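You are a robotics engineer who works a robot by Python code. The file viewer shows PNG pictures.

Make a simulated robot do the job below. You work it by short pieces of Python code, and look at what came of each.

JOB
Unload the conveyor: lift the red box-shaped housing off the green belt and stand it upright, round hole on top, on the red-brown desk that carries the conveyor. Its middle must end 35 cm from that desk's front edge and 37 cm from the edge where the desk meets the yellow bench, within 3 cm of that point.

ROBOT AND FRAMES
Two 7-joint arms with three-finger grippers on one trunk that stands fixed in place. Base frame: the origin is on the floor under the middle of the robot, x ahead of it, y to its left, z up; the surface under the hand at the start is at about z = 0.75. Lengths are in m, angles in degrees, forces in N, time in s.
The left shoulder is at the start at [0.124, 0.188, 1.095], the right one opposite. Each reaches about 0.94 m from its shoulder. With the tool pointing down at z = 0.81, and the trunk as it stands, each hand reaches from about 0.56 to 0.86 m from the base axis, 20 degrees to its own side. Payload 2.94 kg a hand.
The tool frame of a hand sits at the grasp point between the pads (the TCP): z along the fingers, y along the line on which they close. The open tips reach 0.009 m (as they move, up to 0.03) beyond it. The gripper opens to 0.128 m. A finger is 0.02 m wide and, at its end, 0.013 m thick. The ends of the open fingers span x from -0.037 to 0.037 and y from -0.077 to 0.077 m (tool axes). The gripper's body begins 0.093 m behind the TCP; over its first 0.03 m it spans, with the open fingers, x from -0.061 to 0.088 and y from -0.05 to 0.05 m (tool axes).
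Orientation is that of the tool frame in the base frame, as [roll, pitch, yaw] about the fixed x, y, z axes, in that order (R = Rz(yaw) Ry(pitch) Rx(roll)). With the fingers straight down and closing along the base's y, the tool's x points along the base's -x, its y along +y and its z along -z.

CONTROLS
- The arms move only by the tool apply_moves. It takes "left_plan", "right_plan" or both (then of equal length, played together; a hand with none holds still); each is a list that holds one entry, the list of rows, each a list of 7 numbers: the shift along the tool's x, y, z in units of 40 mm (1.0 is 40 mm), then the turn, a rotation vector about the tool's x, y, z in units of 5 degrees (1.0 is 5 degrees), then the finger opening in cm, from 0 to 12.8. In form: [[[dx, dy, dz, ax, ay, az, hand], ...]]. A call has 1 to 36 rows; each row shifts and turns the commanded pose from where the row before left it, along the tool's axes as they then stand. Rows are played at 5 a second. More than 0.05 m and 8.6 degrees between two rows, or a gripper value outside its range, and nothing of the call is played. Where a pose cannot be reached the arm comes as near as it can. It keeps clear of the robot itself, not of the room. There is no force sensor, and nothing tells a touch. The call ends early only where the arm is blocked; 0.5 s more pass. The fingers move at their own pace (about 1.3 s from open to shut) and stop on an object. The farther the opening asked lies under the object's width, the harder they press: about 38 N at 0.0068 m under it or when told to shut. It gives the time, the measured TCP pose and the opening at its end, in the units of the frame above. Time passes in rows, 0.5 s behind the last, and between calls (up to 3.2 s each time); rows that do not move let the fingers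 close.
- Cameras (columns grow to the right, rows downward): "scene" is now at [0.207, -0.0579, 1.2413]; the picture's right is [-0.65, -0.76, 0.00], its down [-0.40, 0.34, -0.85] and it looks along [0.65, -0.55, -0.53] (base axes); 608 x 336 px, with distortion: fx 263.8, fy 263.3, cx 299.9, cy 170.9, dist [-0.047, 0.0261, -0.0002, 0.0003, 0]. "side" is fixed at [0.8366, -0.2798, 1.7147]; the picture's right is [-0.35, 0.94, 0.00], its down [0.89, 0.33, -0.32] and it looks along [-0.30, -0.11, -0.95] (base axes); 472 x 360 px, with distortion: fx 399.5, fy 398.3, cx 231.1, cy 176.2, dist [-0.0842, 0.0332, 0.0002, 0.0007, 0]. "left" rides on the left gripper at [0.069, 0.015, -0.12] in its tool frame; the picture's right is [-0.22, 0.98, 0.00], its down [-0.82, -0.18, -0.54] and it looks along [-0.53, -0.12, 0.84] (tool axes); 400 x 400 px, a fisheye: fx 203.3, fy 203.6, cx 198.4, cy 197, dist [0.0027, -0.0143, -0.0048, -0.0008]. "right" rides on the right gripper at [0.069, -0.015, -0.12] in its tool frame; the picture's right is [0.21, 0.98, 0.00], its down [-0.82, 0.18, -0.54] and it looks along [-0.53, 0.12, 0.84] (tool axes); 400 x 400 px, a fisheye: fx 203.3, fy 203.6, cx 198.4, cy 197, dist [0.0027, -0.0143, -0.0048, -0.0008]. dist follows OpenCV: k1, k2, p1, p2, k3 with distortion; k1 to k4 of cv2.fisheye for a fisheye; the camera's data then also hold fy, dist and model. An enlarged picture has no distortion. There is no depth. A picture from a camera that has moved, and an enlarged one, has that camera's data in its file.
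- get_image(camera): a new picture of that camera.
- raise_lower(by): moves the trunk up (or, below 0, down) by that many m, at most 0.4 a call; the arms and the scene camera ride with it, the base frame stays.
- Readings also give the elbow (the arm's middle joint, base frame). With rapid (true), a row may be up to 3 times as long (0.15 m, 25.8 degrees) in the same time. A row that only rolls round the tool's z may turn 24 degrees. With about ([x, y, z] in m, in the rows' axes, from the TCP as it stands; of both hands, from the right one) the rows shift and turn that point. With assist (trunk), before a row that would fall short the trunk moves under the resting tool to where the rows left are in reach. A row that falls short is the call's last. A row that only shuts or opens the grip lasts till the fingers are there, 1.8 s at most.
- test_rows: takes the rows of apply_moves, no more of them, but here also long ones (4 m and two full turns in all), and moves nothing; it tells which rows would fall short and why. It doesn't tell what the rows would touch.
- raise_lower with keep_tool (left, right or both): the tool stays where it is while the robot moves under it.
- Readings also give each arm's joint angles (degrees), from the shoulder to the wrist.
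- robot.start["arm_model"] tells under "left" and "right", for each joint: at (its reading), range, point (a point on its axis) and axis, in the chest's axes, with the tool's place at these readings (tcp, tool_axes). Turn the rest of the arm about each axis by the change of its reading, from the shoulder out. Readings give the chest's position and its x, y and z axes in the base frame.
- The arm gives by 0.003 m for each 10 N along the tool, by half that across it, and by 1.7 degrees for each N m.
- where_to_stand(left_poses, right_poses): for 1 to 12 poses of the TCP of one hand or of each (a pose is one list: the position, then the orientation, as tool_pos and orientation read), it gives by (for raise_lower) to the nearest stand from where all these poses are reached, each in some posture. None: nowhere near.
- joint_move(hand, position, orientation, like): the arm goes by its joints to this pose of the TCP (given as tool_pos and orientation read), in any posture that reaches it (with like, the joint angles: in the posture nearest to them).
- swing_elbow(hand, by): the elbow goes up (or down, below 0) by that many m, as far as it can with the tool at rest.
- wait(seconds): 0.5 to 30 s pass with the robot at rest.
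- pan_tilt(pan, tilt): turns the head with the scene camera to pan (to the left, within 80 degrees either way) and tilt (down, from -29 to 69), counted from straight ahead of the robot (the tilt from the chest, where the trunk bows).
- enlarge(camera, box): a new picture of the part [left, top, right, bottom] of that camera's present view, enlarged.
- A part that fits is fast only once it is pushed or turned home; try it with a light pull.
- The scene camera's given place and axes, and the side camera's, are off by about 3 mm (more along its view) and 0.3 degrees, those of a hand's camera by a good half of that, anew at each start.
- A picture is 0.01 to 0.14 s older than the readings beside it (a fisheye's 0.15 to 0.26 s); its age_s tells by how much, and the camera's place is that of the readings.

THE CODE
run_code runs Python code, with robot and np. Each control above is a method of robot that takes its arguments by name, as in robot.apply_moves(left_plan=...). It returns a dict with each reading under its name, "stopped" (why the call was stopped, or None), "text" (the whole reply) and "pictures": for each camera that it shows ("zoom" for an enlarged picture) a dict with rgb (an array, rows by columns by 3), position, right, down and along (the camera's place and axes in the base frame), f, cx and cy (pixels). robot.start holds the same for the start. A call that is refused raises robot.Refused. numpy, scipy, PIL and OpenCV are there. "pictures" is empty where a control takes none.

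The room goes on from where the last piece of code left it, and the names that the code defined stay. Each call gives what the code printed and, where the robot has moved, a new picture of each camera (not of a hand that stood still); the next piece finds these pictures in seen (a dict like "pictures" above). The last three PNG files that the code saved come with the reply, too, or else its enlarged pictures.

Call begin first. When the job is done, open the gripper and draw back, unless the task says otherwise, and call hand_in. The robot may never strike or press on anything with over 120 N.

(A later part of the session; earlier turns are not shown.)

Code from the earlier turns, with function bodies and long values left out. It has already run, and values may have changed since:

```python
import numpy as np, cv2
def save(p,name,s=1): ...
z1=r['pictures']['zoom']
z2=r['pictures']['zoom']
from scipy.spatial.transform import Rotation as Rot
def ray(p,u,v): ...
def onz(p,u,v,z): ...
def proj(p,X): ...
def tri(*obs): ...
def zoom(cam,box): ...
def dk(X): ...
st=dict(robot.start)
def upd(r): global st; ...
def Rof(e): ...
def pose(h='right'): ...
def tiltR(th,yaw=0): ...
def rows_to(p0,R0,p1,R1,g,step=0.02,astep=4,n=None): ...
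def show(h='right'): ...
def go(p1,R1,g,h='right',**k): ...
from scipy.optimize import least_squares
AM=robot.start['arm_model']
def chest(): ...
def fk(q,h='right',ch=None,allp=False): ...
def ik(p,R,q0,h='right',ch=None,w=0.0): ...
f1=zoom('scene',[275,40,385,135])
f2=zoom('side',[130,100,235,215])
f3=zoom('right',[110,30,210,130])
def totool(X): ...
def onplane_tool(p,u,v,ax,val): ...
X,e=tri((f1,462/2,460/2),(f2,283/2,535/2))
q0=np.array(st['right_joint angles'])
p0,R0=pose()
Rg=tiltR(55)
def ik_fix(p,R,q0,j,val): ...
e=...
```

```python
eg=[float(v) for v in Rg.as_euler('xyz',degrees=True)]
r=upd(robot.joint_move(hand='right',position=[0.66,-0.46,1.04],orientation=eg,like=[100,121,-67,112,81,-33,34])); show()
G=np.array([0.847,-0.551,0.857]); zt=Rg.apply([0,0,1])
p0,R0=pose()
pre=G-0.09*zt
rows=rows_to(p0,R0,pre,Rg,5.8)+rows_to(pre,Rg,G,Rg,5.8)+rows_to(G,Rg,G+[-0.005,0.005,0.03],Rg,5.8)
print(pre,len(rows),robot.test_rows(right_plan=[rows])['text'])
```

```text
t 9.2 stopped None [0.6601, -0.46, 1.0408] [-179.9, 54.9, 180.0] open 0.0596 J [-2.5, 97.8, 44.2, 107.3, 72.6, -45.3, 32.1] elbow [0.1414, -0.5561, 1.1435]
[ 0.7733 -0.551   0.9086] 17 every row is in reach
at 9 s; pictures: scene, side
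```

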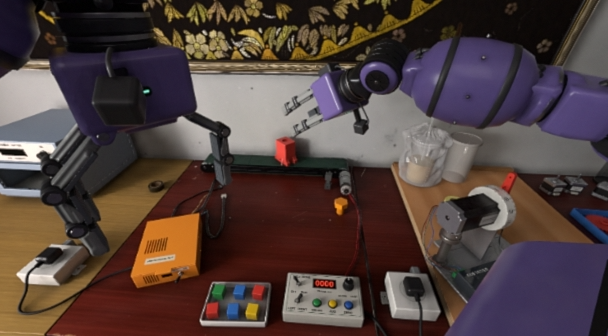

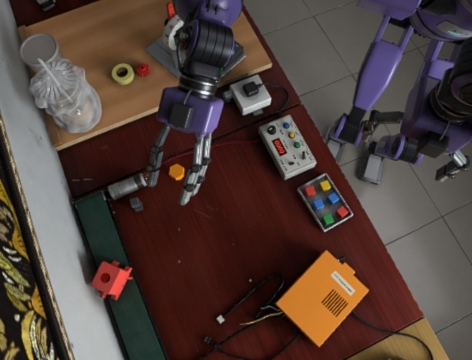

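```python
print(r['text'])
r=go([0.72,-0.52,0.97],Rg,5.8); print(r['text'])
h1=zoom('right',[130,30,250,150]); save(h1,'a.png',2)
```

```text
t: 9.2
left_tool_pos: [0.4795, -0.0912, 1.0804]
left_orientation: [180.0, 0.1, -179.9]
left_opening: 0.1281
left_joint angles: [128.6, 37.1, -52.0, 99.9, -76.8, 113.6, -84.3]
left_elbow: [0.4812, 0.2139, 1.1768]
right_tool_pos: [0.6601, -0.46, 1.0408]
right_orientation: [-179.9, 54.9, 180.0]
right_opening: 0.0596
right_joint angles: [-2.5, 97.8, 44.2, 107.3, 72.6, -45.3, 32.1]
right_elbow: [0.1414, -0.5561, 1.1435]
trunk travel left (down, up): [-0.289, 0.258]
chest position: [0.0726, -0.0003, 1.1065]
chest axes: [[0.8284, 0.0, -0.5602], [0.0, 1.0, 0.0], [0.5602, 0.0, 0.8284]]
head pan, tilt: [-40.3, 31.9]
t 10.8 stopped None [0.7199, -0.5208, 0.971] [179.9, 54.9, -180.0] open 0.0575 J [-8.5, 112.5, 27.8, 88.6, 92.4, -19.9, 19.7] elbow [0.2018, -0.5326, 1.191]
t: 10.8
left_tool_pos: [0.4794, -0.0912, 1.0805]
left_orientation: [180.0, 0.1, 180.0]
left_opening: 0.1281
left_joint angles: [130.0, 37.0, -51.5, 99.3, -76.1, 114.4, -84.1]
left_elbow: [0.4811, 0.2112, 1.1724]
right_tool_pos: [0.7199, -0.5208, 0.971]
right_orientation: [179.9, 54.9, -180.0]
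right_opening: 0.0575
right_joint angles: [-8.5, 112.5, 27.8, 88.6, 92.4, -19.9, 19.7]
right_elbow: [0.2018, -0.5326, 1.191]
right joints allow a turn about the tool's z of: [150.0, -190.0]
trunk travel left (down, up): [-0.302, 0.245]
chest position: [0.0733, 0.0, 1.0985]
chest axes: [[0.8236, 0.0, -0.5672], [0.0, 1.0, 0.0], [0.5672, 0.0, 0.8236]]
head pan, tilt: [-40.3, 31.9]
at 11 s; pictures: scene, right, side, a.png
```

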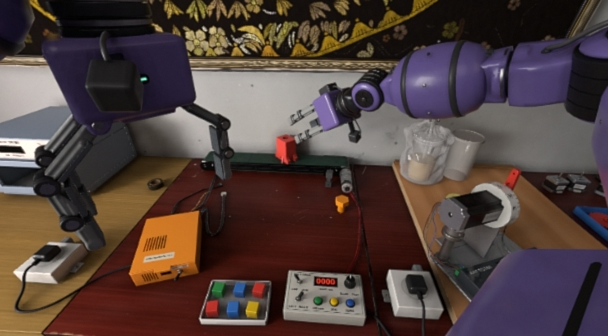

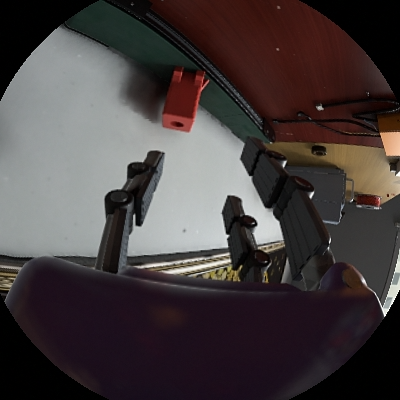

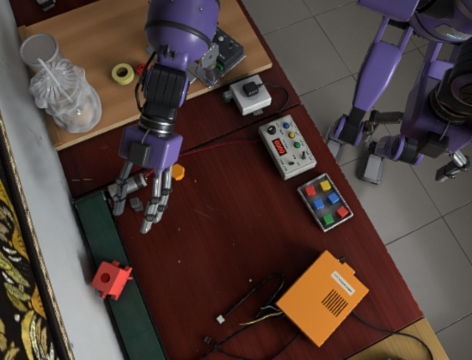

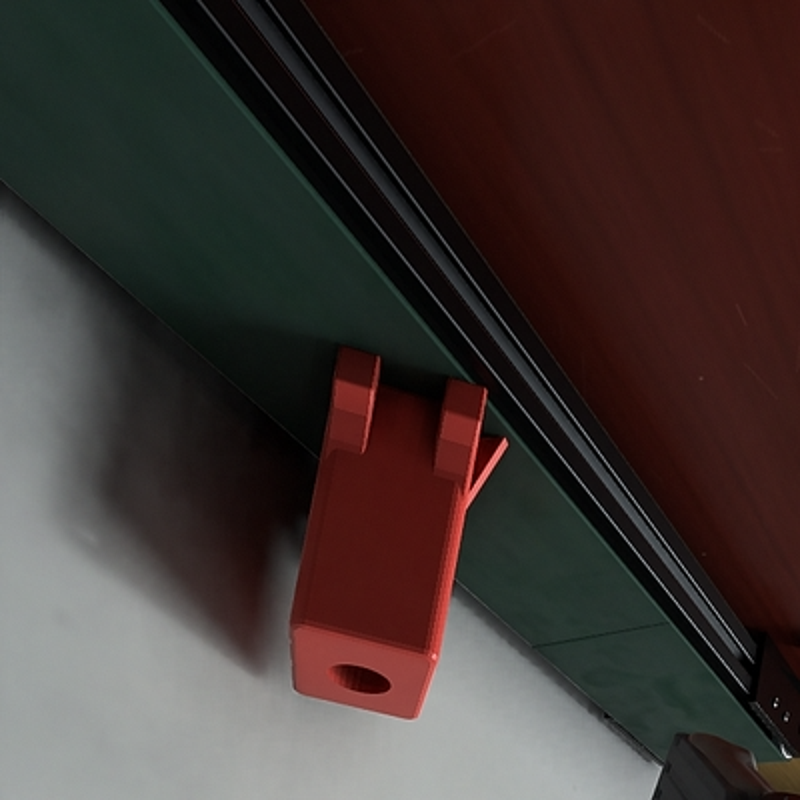

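```python
r=go(pre,Rg,5.8); r=upd(robot.wait(seconds=0.6)); show(); print(st['chest position'])
h2=zoom('right',[130,50,270,190]); save(h2,'a.png',2)
s2=zoom('side',[60,190,180,320]); save(s2,'b.png',2)
```

```text
t 12.2 stopped None [0.775, -0.5494, 0.907] [179.9, 55.1, -179.9] open 0.0575 J [-48.6, 124.5, 54.7, 69.0, 138.4, -10.9, -21.9] elbow [0.2703, -0.4964, 1.1702]
t 12.8 stopped None [0.7747, -0.5493, 0.9073] [-180.0, 55.1, -179.9] open 0.0575 J [-48.4, 124.5, 54.4, 69.1, 138.2, -10.8, -21.5] elbow [0.2703, -0.4964, 1.1702]
[0.0752, 0.0011, 1.0901]
at 13 s; pictures: scene, right, side, a.png, b.png
```

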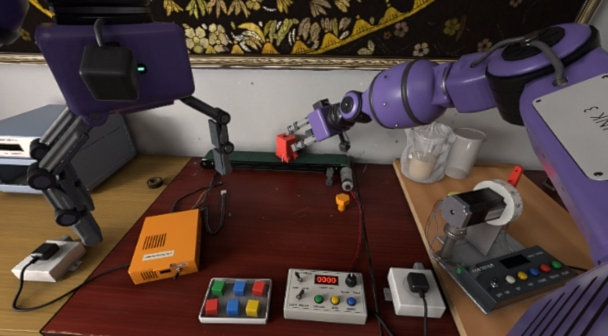

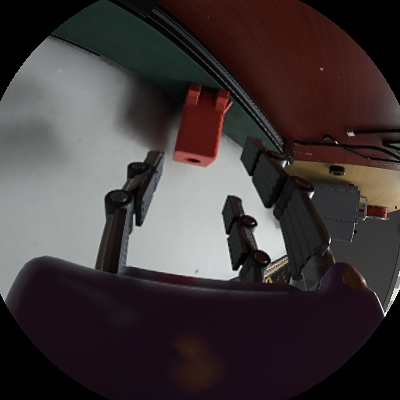

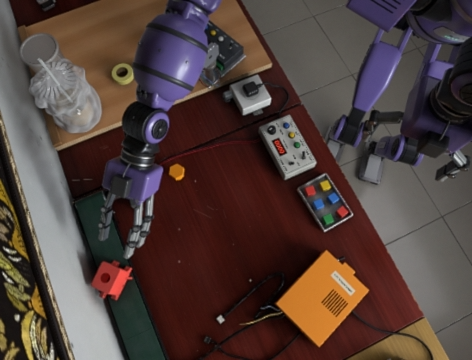

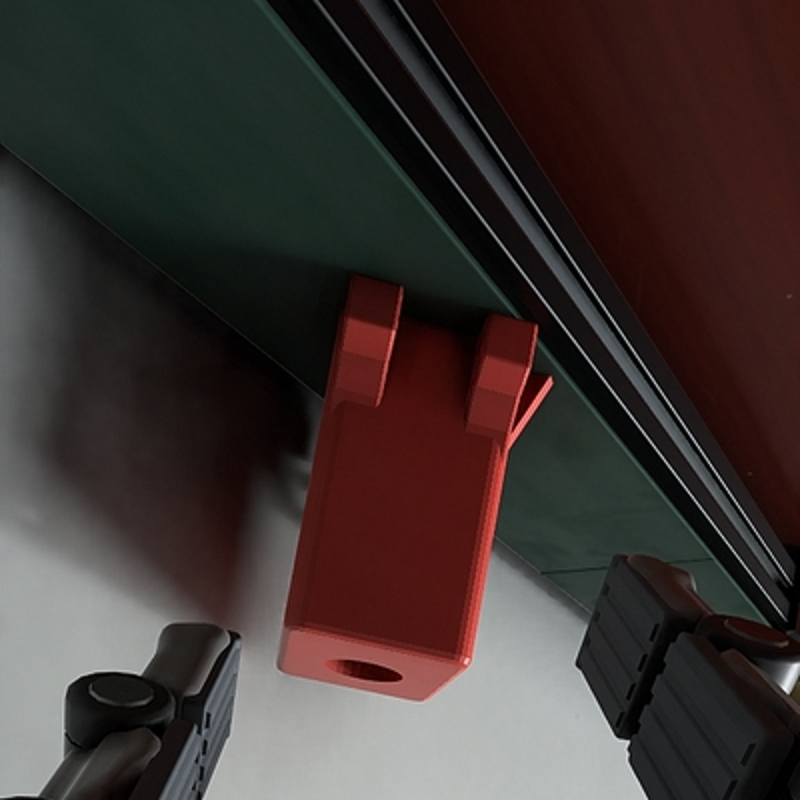

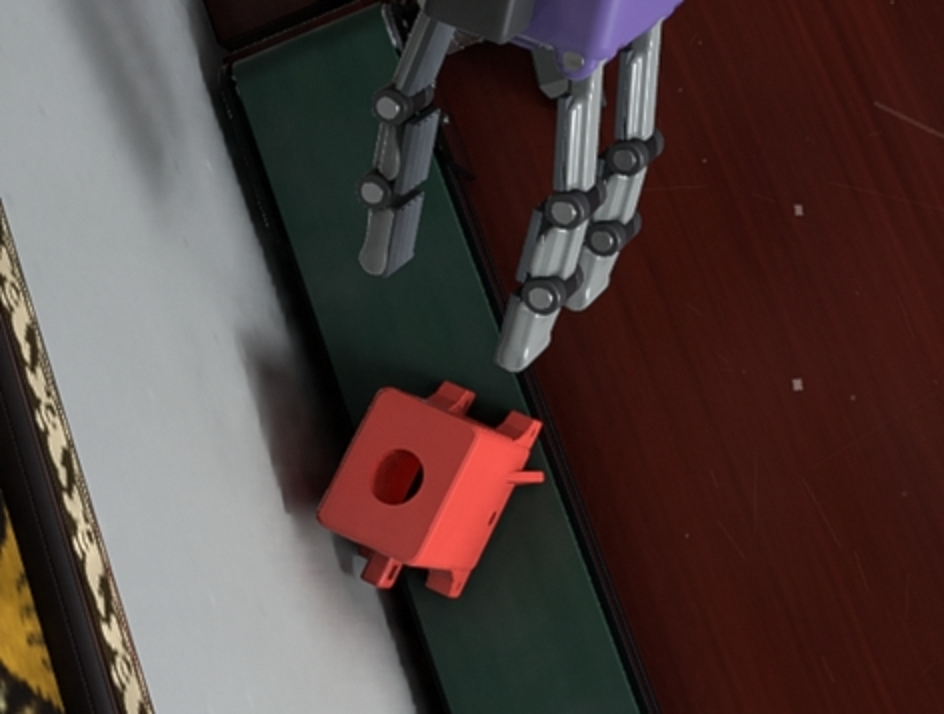

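```python
def T3(a,b,c): return tri((f3,a[0]/2,a[1]/2),(h1,b[0]/2,b[1]/2),(h2,c[0]/2,c[1]/2))
print('hole',T3((437,613),(361,678),(364,670)))
print('nearL',T3((366,553),(291,627),(281,627)));print('nearR',T3((495,581),(437,657),(470,660)))
print('farL',T3((386,634),(295,692),(279,671)));print('farR',T3((498,661),(417,719),(424,701)))
print('footL',T3((402,308),(339,345),(353,274)));print('footR',T3((534,345),(487,386),(538,324)))
print('fin',T3((562,400),(506,440),(551,377)),T3((527,462),(467,507),(510,448)))
p0,R0=pose()
print('pad tip single',onplane_tool(h2,241/2,636/2,0,.01),'two',onplane_tool(h2,615/2,556/2,0,.037),onplane_tool(h2,577/2,664/2,0,.017))
print('belt back edge',[dk(onz(h2,u/2,v/2,.792)) for u,v in [(0,145),(300,380),(540,573)]])
rows=rows_to(p0,R0,G,Rg,5.8,step=0.01)+rows_to(G,Rg,G+[-0.005,0.005,0.03],Rg,5.8,step=0.01)
print(len(rows),robot.test_rows(right_plan=[rows])['text'])
```

```text
hole (array([ 0.8678, -0.552 ,  0.8671]), [0.0006, 0.0014, 0.0009])
nearL (array([ 0.8427, -0.5738,  0.8664]), [0.0012, 0.0016, 0.0005])
nearR (array([ 0.8414, -0.5291,  0.8657]), [0.0009, 0.0019, 0.001])
farL (array([ 0.8923, -0.575 ,  0.8671]), [0.0006, 0.0017, 0.0013])
farR (array([ 0.8946, -0.531 ,  0.8665]), [0.0009, 0.0015, 0.0006])
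footL (array([ 0.825 , -0.5723,  0.7921]), [0.0001, 0.0013, 0.0011])
footR (array([ 0.8283, -0.5292,  0.7899]), [0.0005, 0.0011, 0.0006])
fin (array([ 0.8505, -0.5196,  0.788 ]), [0.0004, 0.0013, 0.0009]) (array([ 0.8549, -0.5275,  0.8088]), [0.0014, 0.0022, 0.0037])
pad tip single [ 0.01   -0.029   0.0314] two [0.037  0.0321 0.0343] [0.017  0.0319 0.0335]
belt back edge [array([0.4718, 0.6405, 0.792 ]), array([0.3875, 0.6391, 0.792 ]), array([0.249 , 0.6393, 0.792 ])]
13 right hand would fall short: row 9 (row 9: joint 1, 5 at its end (1 is at the shoulder); short by 0.011 m and 0.0 degrees; another posture of the arm reaches the last pose; with assist the robot looks for a place from which the rows are in reach)
at 13 s; pictures: scene, side
```

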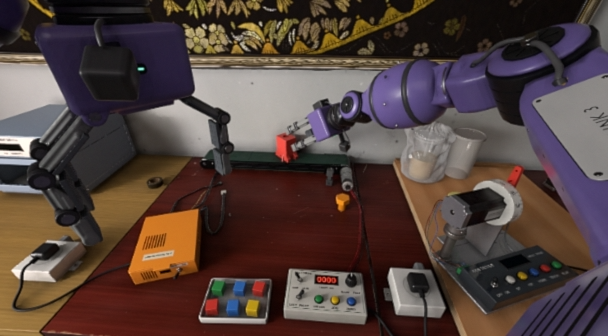

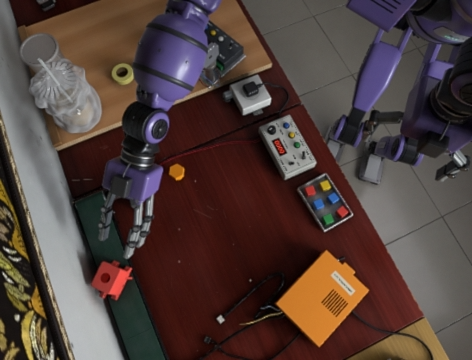

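```python
G=np.array([0.847,-0.552,0.8565])
def manifold(p,R,q,sgn,n=60,ds=6):
    rg=np.array(AM['right']['range']); out=[]; prev=None
    def f(q):
        P,M=fk(q); return np.r_[(P-p)*100,Rot.from_matrix(M.T@R.as_matrix()).as_rotvec()*30]
    for i in range(n):
        for _ in range(4):
            r0=f(q);J=np.stack([(f(q+np.eye(7)[k]*1e-3)-r0)/1e-3 for k in range(7)],1); q=q-np.linalg.pinv(J)@r0
        nv=np.linalg.svd(J)[2][-1]
        if prev is None: nv*=sgn*np.sign(nv[0])
        elif nv@prev<0: nv=-nv
        prev=nv; out.append(q.copy()); q=q+ds*nv
    return out
for q in manifold(p0,Rg,np.array(st['right_joint angles']),1,n=48,ds=8)[::3]: print(q.round(0),fk(q,allp=True)[2][3])
print()
for q in manifold(G,Rg,np.array([100,84,-85,56,124,-17,-20.]),-1,n=48,ds=8)[::3]: print(q.round(0),fk(q,allp=True)[2][3])
```

```text
[-48. 124.  54.  69. 138. -11. -21.] [ 0.2713 -0.4984  1.1709]
[-41. 126.  44.  69. 154.  -9. -34.] [ 0.2768 -0.4922  1.1811]
[-36. 128.  36.  70. 171.  -9. -47.] [ 0.282  -0.4861  1.1895]
[-32. 129.  29.  70. 189.  -9. -62.] [ 0.2873 -0.4798  1.1971]
[-30. 131.  23.  70. 206.  -9. -77.] [ 0.2933 -0.4724  1.2047]
[-27. 134.  17.  70. 224. -11. -91.] [ 0.3012 -0.4624  1.2133]
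[ -25.  138.    8.   70.  242.  -15. -103.] [ 0.3137 -0.4462  1.224 ]
[ -24.  145.   -2.   70.  259.  -22. -111.] [ 0.335  -0.4177  1.2352]
[ -26.  154.  -15.   70.  274.  -32. -112.] [ 0.365  -0.3758  1.2378]
[ -32.  164.  -27.   70.  287.  -43. -108.] [ 0.3962 -0.33    1.2229]
[ -39.  172.  -40.   69.  298.  -53. -103.] [ 0.4219 -0.2895  1.1903]
[-47. 180. -53.  69. 310. -62. -95.] [ 0.4384 -0.2599  1.1445]
[-57. 185. -66.  69. 322. -70. -86.] [ 0.4441 -0.244   1.0918]
[-67. 187. -80.  69. 335. -75. -77.] [ 0.4392 -0.2425  1.0382]
[-78. 188. -94.  68. 348. -79. -67.] [ 0.4248 -0.2546  0.9889]
[ -88.  186. -107.   69.  361.  -80.  -56.] [ 0.4022 -0.2788  0.9479]

[100.  83. -85.  56. 124. -17. -20.] [ 0.3357 -0.487   1.0908]
[ 91.  82. -69.  56. 111. -22. -14.] [ 0.3291 -0.4912  1.0697]
[ 82.  80. -51.  55.  99. -27. -11.] [ 0.3238 -0.4925  1.0438]
[ 75.  76. -33.  55.  87. -33. -10.] [ 0.3212 -0.4887  1.013 ]
[ 70.  69. -16.  55.  75. -40. -12.] [ 0.3233 -0.4772  0.9787]
[ 69.  62.   1.  55.  62. -48. -17.] [ 0.3321 -0.4561  0.9452]
[ 71.  53.  17.  55.  50. -56. -23.] [ 0.348  -0.426   0.9185]
[ 75.  46.  32.  55.  37. -62. -31.] [ 0.3699 -0.3899  0.9036]
[ 80.  39.  47.  55.  24. -67. -40.] [ 0.3955 -0.352   0.9033]
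[ 87.  34.  62.  56.  11. -70. -49.] [ 0.4216 -0.3171  0.9181]
[ 95.  31.  77.  56.  -2. -70. -59.] [ 0.4454 -0.2893  0.9463]
[104.  30.  92.  56. -15. -69. -69.] [ 0.4642 -0.2717  0.9849]
[112.  32. 107.  56. -28. -65. -79.] [ 0.476  -0.2664  1.0297]
[120.  35. 123.  56. -41. -60. -88.] [ 0.4792 -0.2742  1.0755]
[127.  41. 138.  55. -54. -53. -95.] [ 0.4734 -0.294   1.117 ]
[ 132.   48.  153.   55.  -67.  -45. -102.] [ 0.4595 -0.3231  1.1492]
at 13 s; pictures: none, as the robot has not moved
```

```python
r=go([0.74,-0.50,0.97],Rg,5.8)
r=go([0.78,-0.40,1.02],Rg,5.8)
p0,R0=pose(); q0=np.array(st['right_joint angles'])
for j1 in (80,100,120):
    q,e=ik_fix(p0,Rg,np.array([j1,90,-70,85,80,-30,33.]),0,j1)
    print(q.round(0),round(e,2),fk(q,allp=True)[2][3])
    for s in np.linspace(0,1,6):
        P,M,pts=fk(q0+(q-q0)*s,allp=True); print('    ',P,pts[3],pts[5])
```

```text
t 14.2 stopped None [0.7401, -0.5009, 0.9703] [-180.0, 55.1, 180.0] open 0.0575 J [3.2, 126.4, 4.6, 88.4, 109.1, -8.0, 17.2] elbow [0.2424, -0.491, 1.2429]
t 15.8 stopped None [0.7763, -0.4004, 1.018] [-179.9, 55.0, -179.9] open 0.0575 J [2.2, 146.9, 1.2, 91.1, 97.4, -2.9, 49.4] elbow [0.2839, -0.3963, 1.3161]
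[ 80.  92. -34.  96.  65. -50.  36.] 0.0 [ 0.2715 -0.5244  1.1047]
     [ 0.7751 -0.4011  1.0175] [ 0.2842 -0.3976  1.3159] [ 0.5802 -0.4014  1.154 ]
     [ 0.7435 -0.4862  1.0614] [ 0.2262 -0.4541  1.3022] [ 0.5437 -0.4609  1.1881]
     [ 0.7194 -0.533   1.0607] [ 0.1912 -0.5006  1.2591] [ 0.5207 -0.4969  1.1865]
     [ 0.7185 -0.5334  1.0366] [ 0.1877 -0.5307  1.2008] [ 0.5221 -0.501   1.1669]
     [ 0.7416 -0.4868  1.0152] [ 0.2168 -0.5395  1.144 ] [ 0.5467 -0.4686  1.1505]
     [ 0.7763 -0.4004  1.018 ] [ 0.2715 -0.5244  1.1047] [ 0.5814 -0.4004  1.1545]
[100.  97. -60.  97.  68. -43.  40.] 0.0 [ 0.2665 -0.5216  1.1472]
     [ 0.7751 -0.4011  1.0175] [ 0.2842 -0.3976  1.3159] [ 0.5802 -0.4014  1.154 ]
     [ 0.7351 -0.5066  1.074 ] [ 0.2166 -0.4521  1.3098] [ 0.5337 -0.4744  1.1965]
     [ 0.7036 -0.5631  1.0695] [ 0.1763 -0.4985  1.2693] [ 0.504  -0.5183  1.191 ]
     [ 0.7044 -0.5598  1.035 ] [ 0.1741 -0.5287  1.2141] [ 0.5077 -0.5217  1.1634]
     [ 0.7354 -0.4998  1.0091] [ 0.2086 -0.5372  1.1669] [ 0.5405 -0.4806  1.1442]
     [ 0.7763 -0.4004  1.018 ] [ 0.2665 -0.5216  1.1472] [ 0.5814 -0.4004  1.1545]
[120.  99. -85.  98.  68. -39.  43.] 0.0 [ 0.2652 -0.5168  1.173 ]
     [ 0.7751 -0.4011  1.0175] [ 0.2842 -0.3976  1.3159] [ 0.5802 -0.4014  1.154 ]
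     [ 0.7254 -0.5282  1.0847] [ 0.2059 -0.4535  1.3136] [ 0.5228 -0.4894  1.2033]
     [ 0.6866 -0.593   1.0718] [ 0.1613 -0.5015  1.2698] [ 0.4868 -0.5408  1.1899]
     [ 0.6919 -0.5818  1.0245] [ 0.1634 -0.5314  1.2126] [ 0.4952 -0.541   1.1521]
     [ 0.732  -0.5065  0.997 ] [ 0.2056 -0.5366  1.1731] [ 0.5373 -0.4892  1.1327]
     [ 0.7763 -0.4004  1.018 ] [ 0.2652 -0.5168  1.173 ] [ 0.5814 -0.4004  1.1545]
at 16 s; pictures: scene, right, side
```

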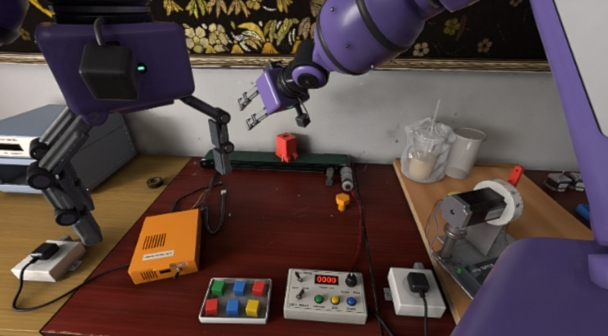

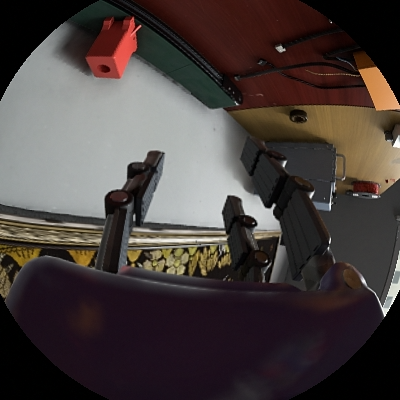

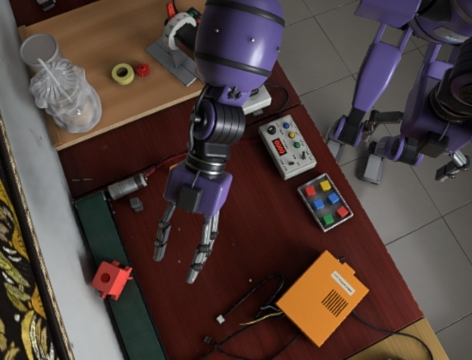

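```python
q,e=ik_fix(p0,Rg,np.array([90,90,-50,95,70,-45,38.]),0,90); print(q)
r=upd(robot.joint_move(hand='right',position=[float(v) for v in p0],orientation=eg,like=[float(v) for v in q])); show(); print(st['chest position'])
p0,R0=pose(); pre=G-0.09*zt
rows=rows_to(p0,R0,pre,Rg,5.8)+rows_to(pre,Rg,G,Rg,5.8,step=.01)+rows_to(G,Rg,G+[-0.005,0.005,0.03],Rg,5.8,step=.01)
print(len(rows),robot.test_rows(right_plan=[rows])['text'])
```

```text
[ 90.      95.7217 -47.6924  96.8701  66.7363 -45.9441  38.6444]
t 19.6 stopped None [0.7748, -0.4007, 1.0184] [179.9, 54.8, 179.8] open 0.0575 J [91.7, 96.4, -48.9, 97.0, 67.8, -46.1, 38.4] elbow [0.2679, -0.5211, 1.1294]
[0.0759, -0.0006, 1.085]
23 every row is in reach
at 20 s; pictures: scene, side
```

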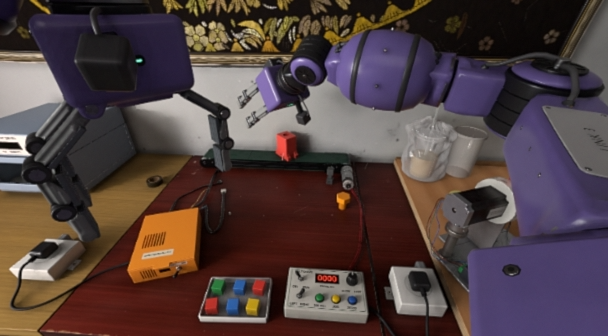

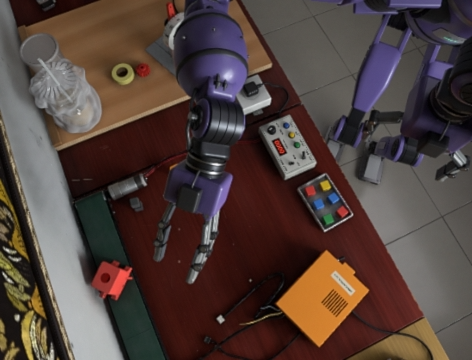

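```python
r=go([0.775,-0.48,0.96],Rg,5.8); print(st['chest position'])
```

```text
t 20.9 stopped None [0.7756, -0.4801, 0.9606] [-179.9, 55.1, -179.9] open 0.0575 J [82.7, 99.4, -51.1, 89.1, 76.4, -31.8, 27.2] elbow [0.2452, -0.5342, 1.1301]
[0.0759, -0.0008, 1.085]
at 21 s; pictures: scene, right, side
```

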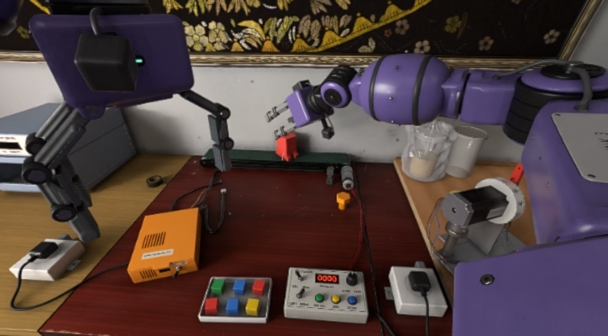

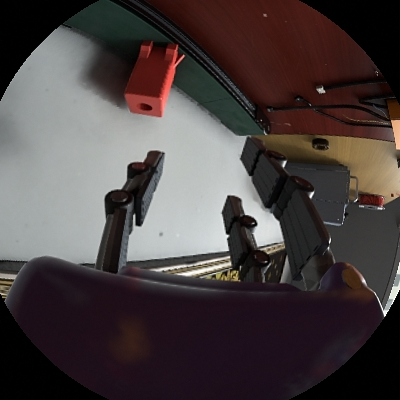

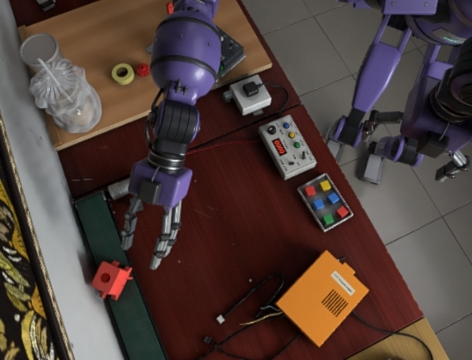

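```python
r=go(pre,Rg,5.8,step=0.015); print(st['chest position'])
p0,R0=pose()
rows=rows_to(p0,R0,G,Rg,5.8,step=.01)+rows_to(G,Rg,G+[-0.005,0.005,0.03],Rg,5.8,step=.01)
print(len(rows),robot.test_rows(right_plan=[rows])['text'])
```

```text
t 22.6 stopped None [0.7738, -0.5511, 0.9063] [-179.8, 55.1, -179.9] open 0.0575 J [75.4, 97.5, -51.7, 77.7, 94.6, -22.9, 5.5] elbow [0.2459, -0.5317, 1.104]
[0.0757, -0.0005, 1.085]
13 every row is in reach
at 23 s; pictures: scene, right, side
```

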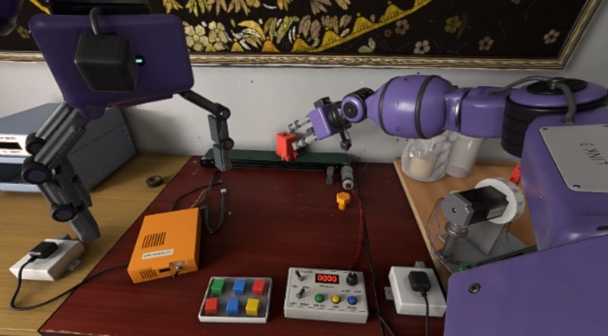

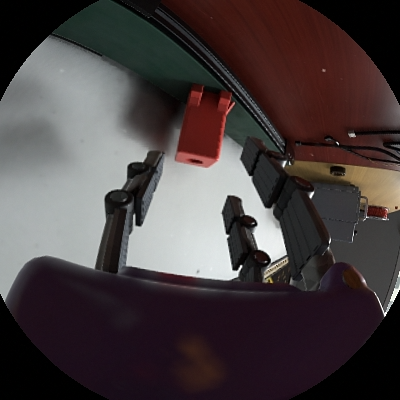

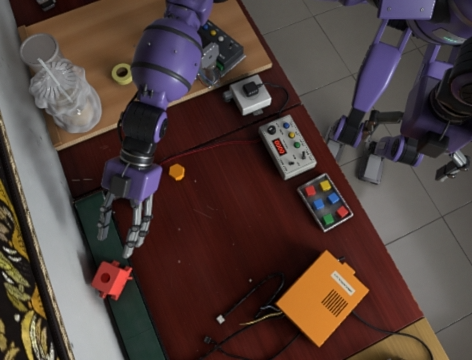

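```python
r=upd(robot.swing_elbow(hand='right',by=0.03)); show()
r=go(G-0.04*zt,Rg,5.8,step=0.008); r=upd(robot.wait(seconds=0.5)); show()
h3=zoom('right',[120,80,300,260]); save(h3,'a.png',2)
s3=zoom('side',[70,220,170,320]); save(s3,'b.png',2)
c3=zoom('scene',[260,110,350,175]); save(c3,'c.png',1.5)
```

```text
t 23.9 stopped None [0.7748, -0.5519, 0.908] [-179.7, 55.2, -179.9] open 0.0575 J [92.0, 98.6, -74.3, 77.7, 99.8, -17.8, 4.3] elbow [0.2551, -0.5291, 1.1352]
t 25.8 stopped None [0.814, -0.5511, 0.879] [179.7, 54.8, 179.8] open 0.0575 J [90.6, 89.8, -71.0, 66.4, 105.5, -19.9, -4.9] elbow [0.2959, -0.5101, 1.1019]
t 26.3 stopped None [0.8139, -0.5511, 0.879] [179.7, 54.8, 179.9] open 0.0575 J [90.6, 89.8, -71.1, 66.4, 105.4, -19.9, -4.8] elbow [0.2959, -0.5101, 1.1019]
at 26 s; pictures: scene, right, side, a.png, b.png, c.png
```

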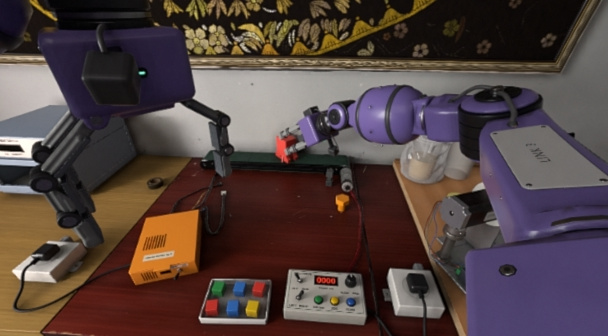

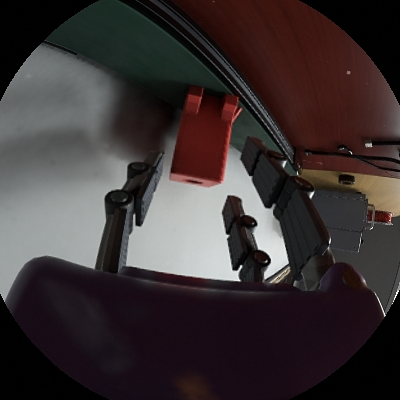

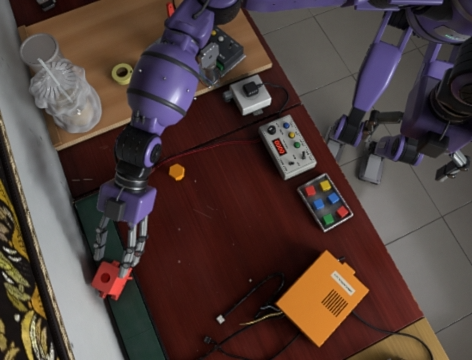

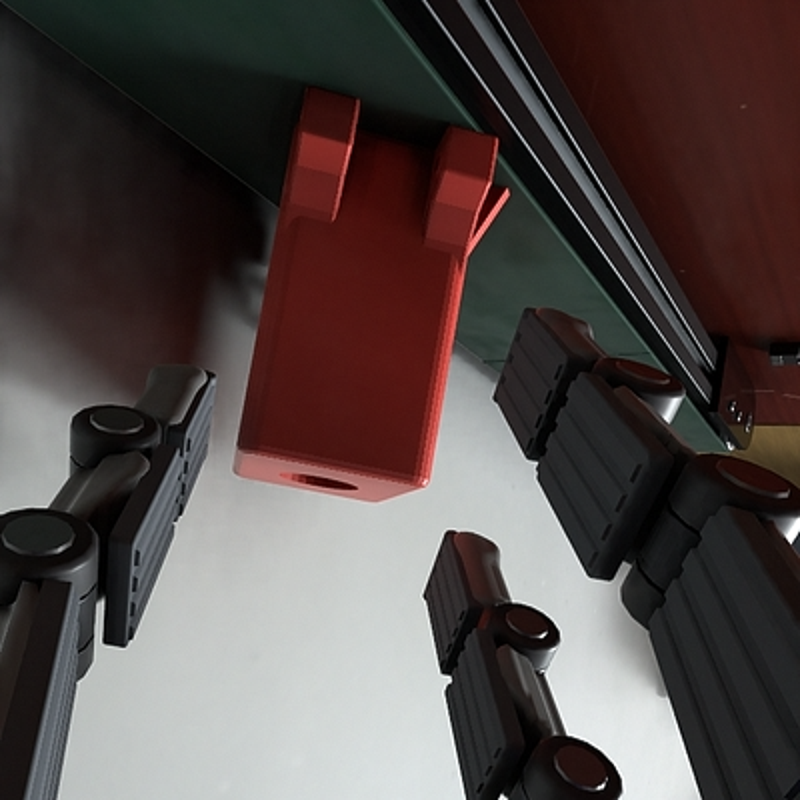

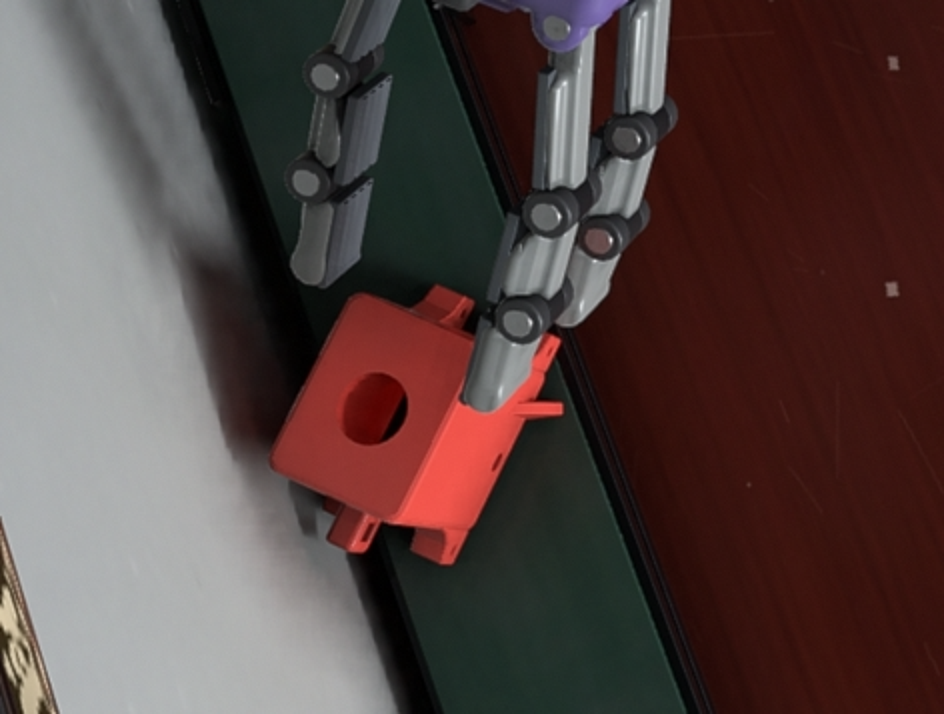

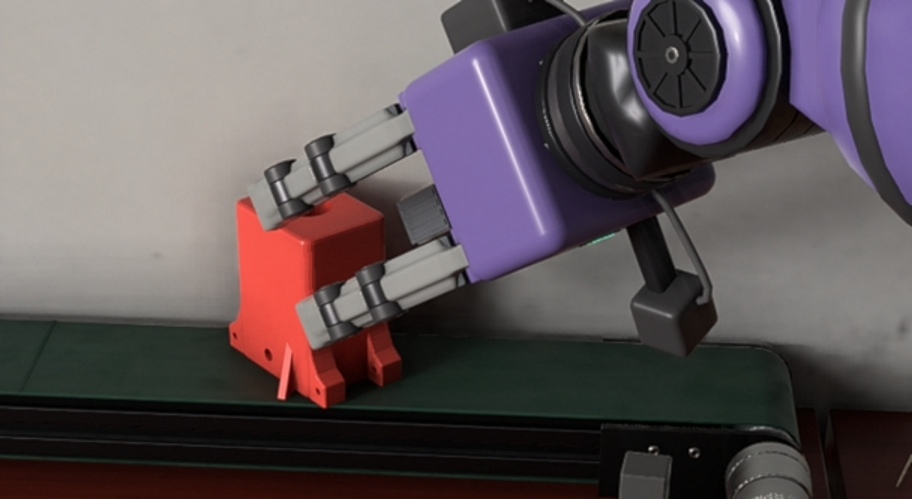

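```python
p0,R0=pose()
def onx(p,u,v,x):
    o,d=ray(p,u,v); return o+d*(x-o[0])/d[0]
for uv in [(235,450),(430,484)]:
    X=onx(h3,uv[0]/2,uv[1]/2,0.842); print(X,totool(X))
print('single',onplane_tool(h3,215/2,375/2,0,.01),onplane_tool(h3,207/2,452/2,0,-.01))
print('lower',onplane_tool(h3,527/2,308/2,0,.037),onplane_tool(h3,494/2,398/2,0,.017))
print('upper',onplane_tool(h3,447/2,531/2,0,-.017),onplane_tool(h3,423/2,595/2,0,-.037))
print('side: fingers')
for uv,a in [((325,288),-.01),((360,258),.01),((463,402),-.037)]: print(onplane_tool(s3,uv[0]/2,uv[1]/2,0,a))
for uv in [(352,291),(268,468),(395,524)]: 
    X=onz(s3,uv[0]/2,uv[1]/2,.867);print(X,totool(X))
```

```text
[ 0.842  -0.5742  0.8673] [-0.0066 -0.0232  0.0296]
[ 0.842  -0.5286  0.8664] [-0.0059  0.0224  0.0303]
single [ 0.01   -0.0298  0.0295] [-0.01   -0.0296  0.0325]
lower [0.037  0.0309 0.0325] [0.017  0.0305 0.032 ]
upper [-0.017   0.0298  0.0296] [-0.037   0.0296  0.0297]
side: fingers
[-0.01   -0.0246  0.0288]
[ 0.01   -0.0243  0.0284]
[-0.037   0.0353  0.0284]
[ 0.8412 -0.5688  0.867 ] [-0.006  -0.0178  0.0292]
[ 0.8964 -0.5691  0.867 ] [-0.0378 -0.0182  0.0743]
[ 0.8976 -0.5267  0.867 ] [-0.0384  0.0241  0.0754]
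at 26 s; pictures: none, as the robot has not moved
```

```python
G=np.array([0.847,-0.5515,0.858])
r=go(G,Rg,5.8,step=0.005); r=upd(robot.wait(seconds=0.5)); show()
h3=zoom('right',[120,80,300,260]); save(h3,'a.png',2)
s3=zoom('side',[70,220,170,320]); save(s3,'b.png',2)
c3=zoom('scene',[260,110,350,175]); save(c3,'c.png',1.5)
```

```text
t 28.2 stopped None [0.8474, -0.5525, 0.8578] [-179.8, 55.0, -179.7] open 0.0575 J [89.6, 81.7, -66.6, 54.9, 109.7, -22.2, -14.6] elbow [0.3272, -0.4931, 1.0676]
t 28.7 stopped None [0.8472, -0.5525, 0.8582] [-179.8, 55.0, -179.7] open 0.0575 J [89.7, 81.7, -66.7, 55.0, 109.6, -22.1, -14.4] elbow [0.3296, -0.4904, 1.0671]
at 29 s; pictures: scene, right, side, a.png, b.png, c.png
```

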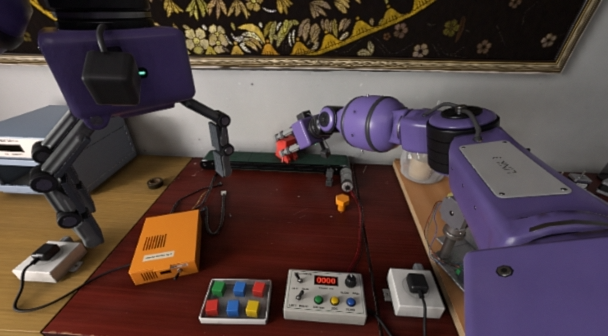

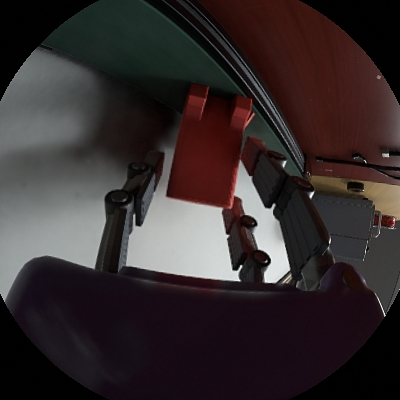

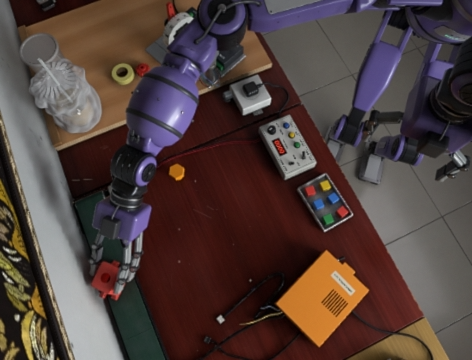

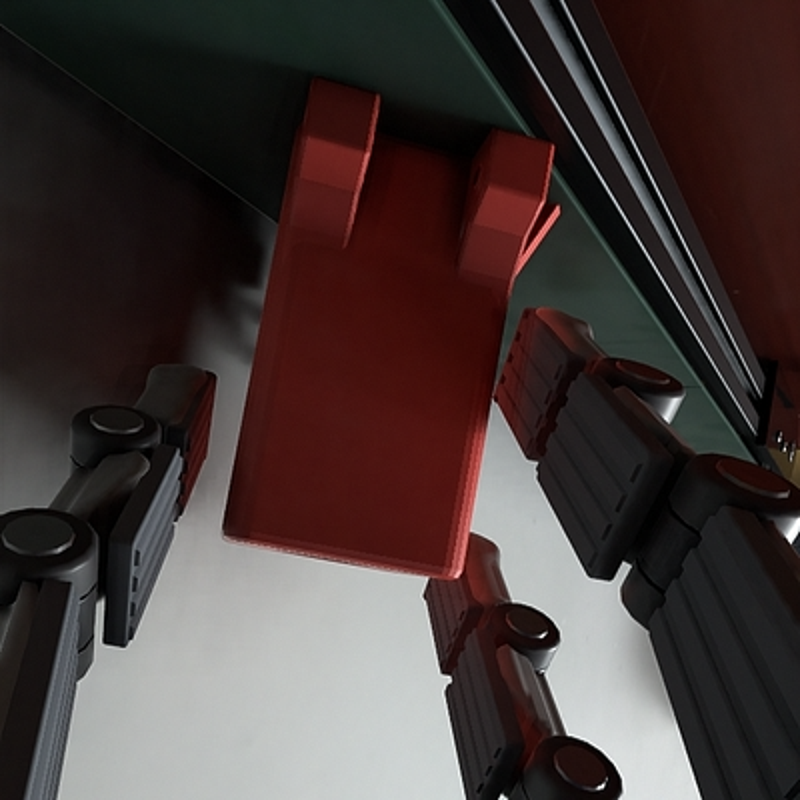

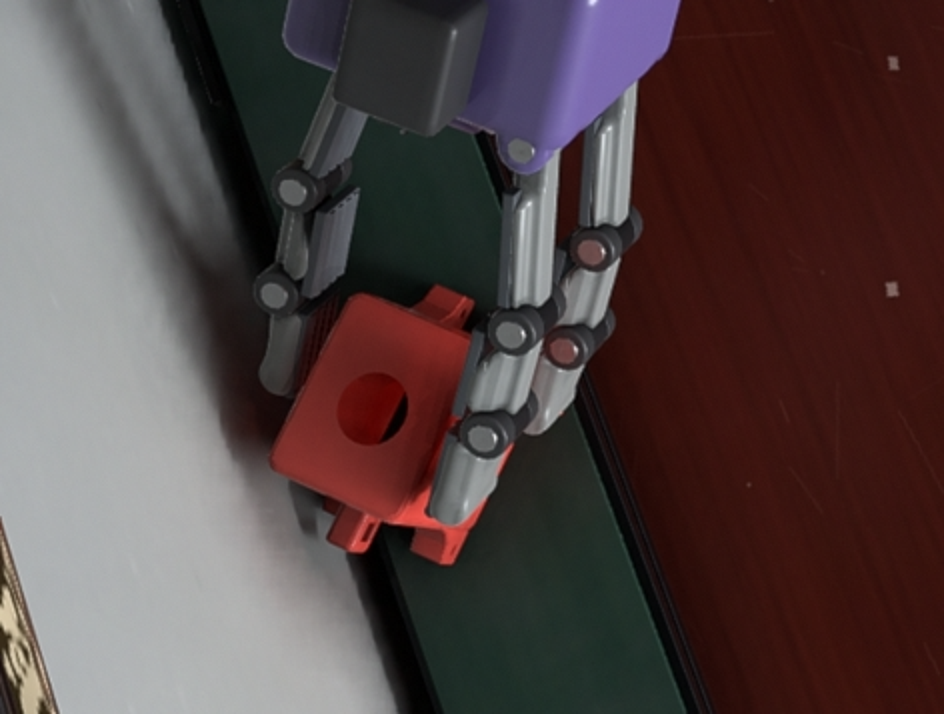

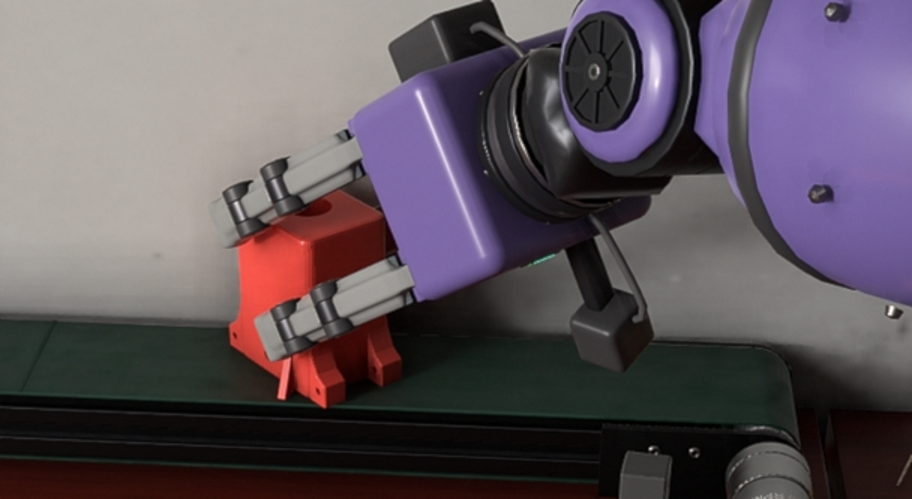

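```python
Z=[0.]*6
rows=[Z+[5.2],Z+[5.2],Z+[4.7],Z+[4.7],Z+[4.3],Z+[4.3],Z+[3.8],Z+[3.8],Z+[3.8]]
r=upd(robot.apply_moves(right_plan=[rows])); show()
h4=zoom('right',[120,80,300,260]); save(h4,'a.png',2)
s4=zoom('side',[70,220,170,320]); save(s4,'b.png',2)
c4=zoom('scene',[260,110,350,175]); save(c4,'c.png',1.5)
```

```text
t 31.5 stopped None [0.8489, -0.5519, 0.8575] [-179.9, 55.2, -179.8] open 0.046 J [89.6, 81.7, -66.6, 55.0, 109.6, -22.2, -14.4] elbow [0.3296, -0.4904, 1.0671]
at 32 s; pictures: scene, right, side, a.png, b.png, c.png
```

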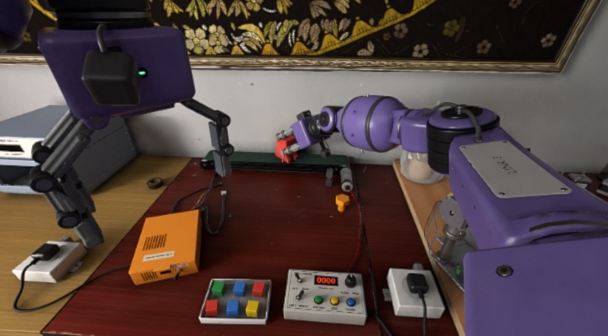

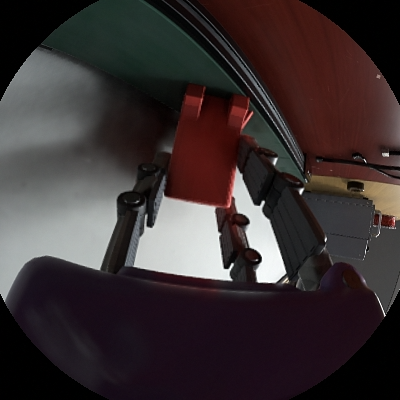

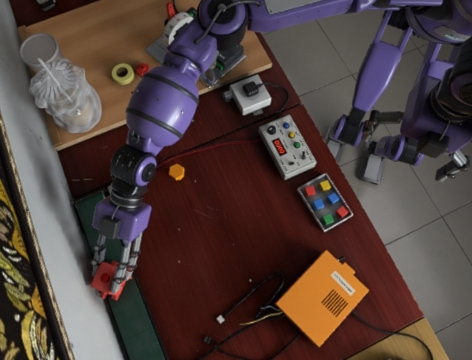

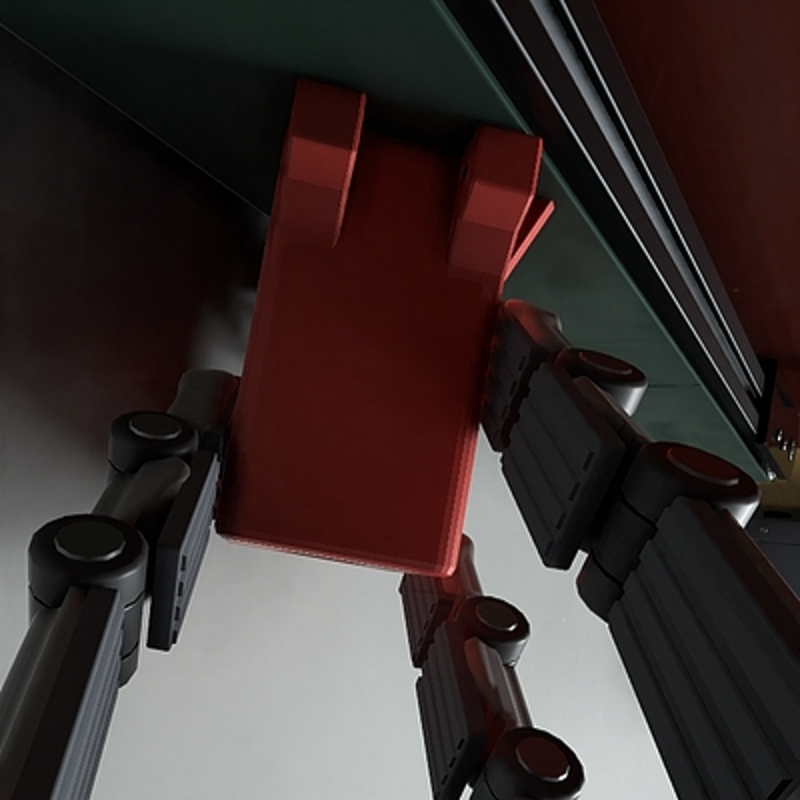

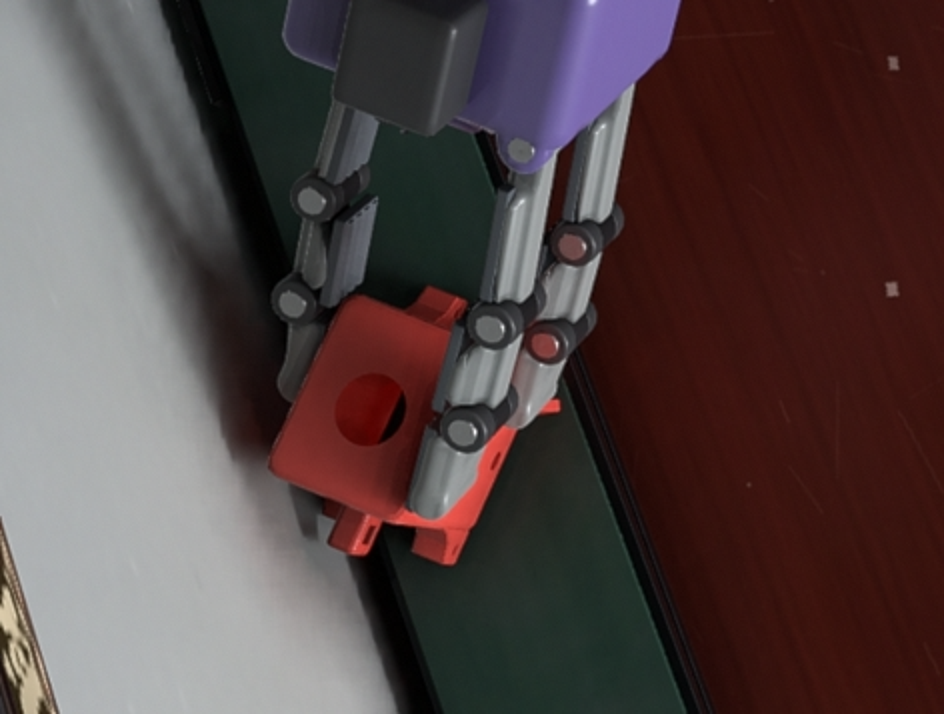

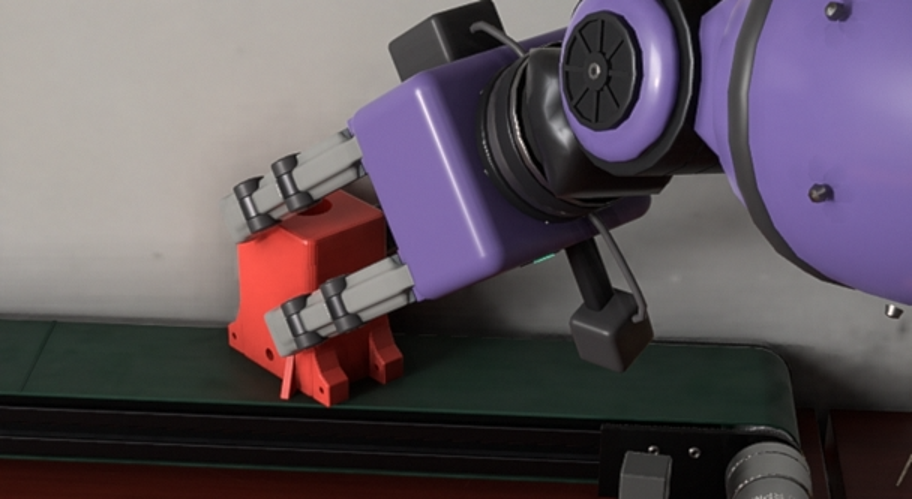

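```python
Pg,Rgr=pose()
r=go(Pg+[-0.008,0.008,0.03],Rg,3.8,step=0.006); r=upd(robot.wait(seconds=0.5)); show()
h5=zoom('right',[120,80,300,260]); save(h5,'a.png',2)
c5=zoom('scene',[260,105,350,175]); save(c5,'c.png',1.5)
```

```text
t 33.2 stopped None [0.8391, -0.5455, 0.8859] [180.0, 54.9, -179.9] open 0.046 J [93.2, 85.4, -70.9, 60.3, 106.2, -22.1, -7.8] elbow [0.3201, -0.4976, 1.0933]
t 33.7 stopped None [0.8393, -0.5456, 0.886] [180.0, 54.9, -179.9] open 0.046 J [93.2, 85.4, -70.9, 60.3, 106.2, -22.1, -7.7] elbow [0.3192, -0.4999, 1.0952]
at 34 s; pictures: scene, right, side, a.png, c.png
```

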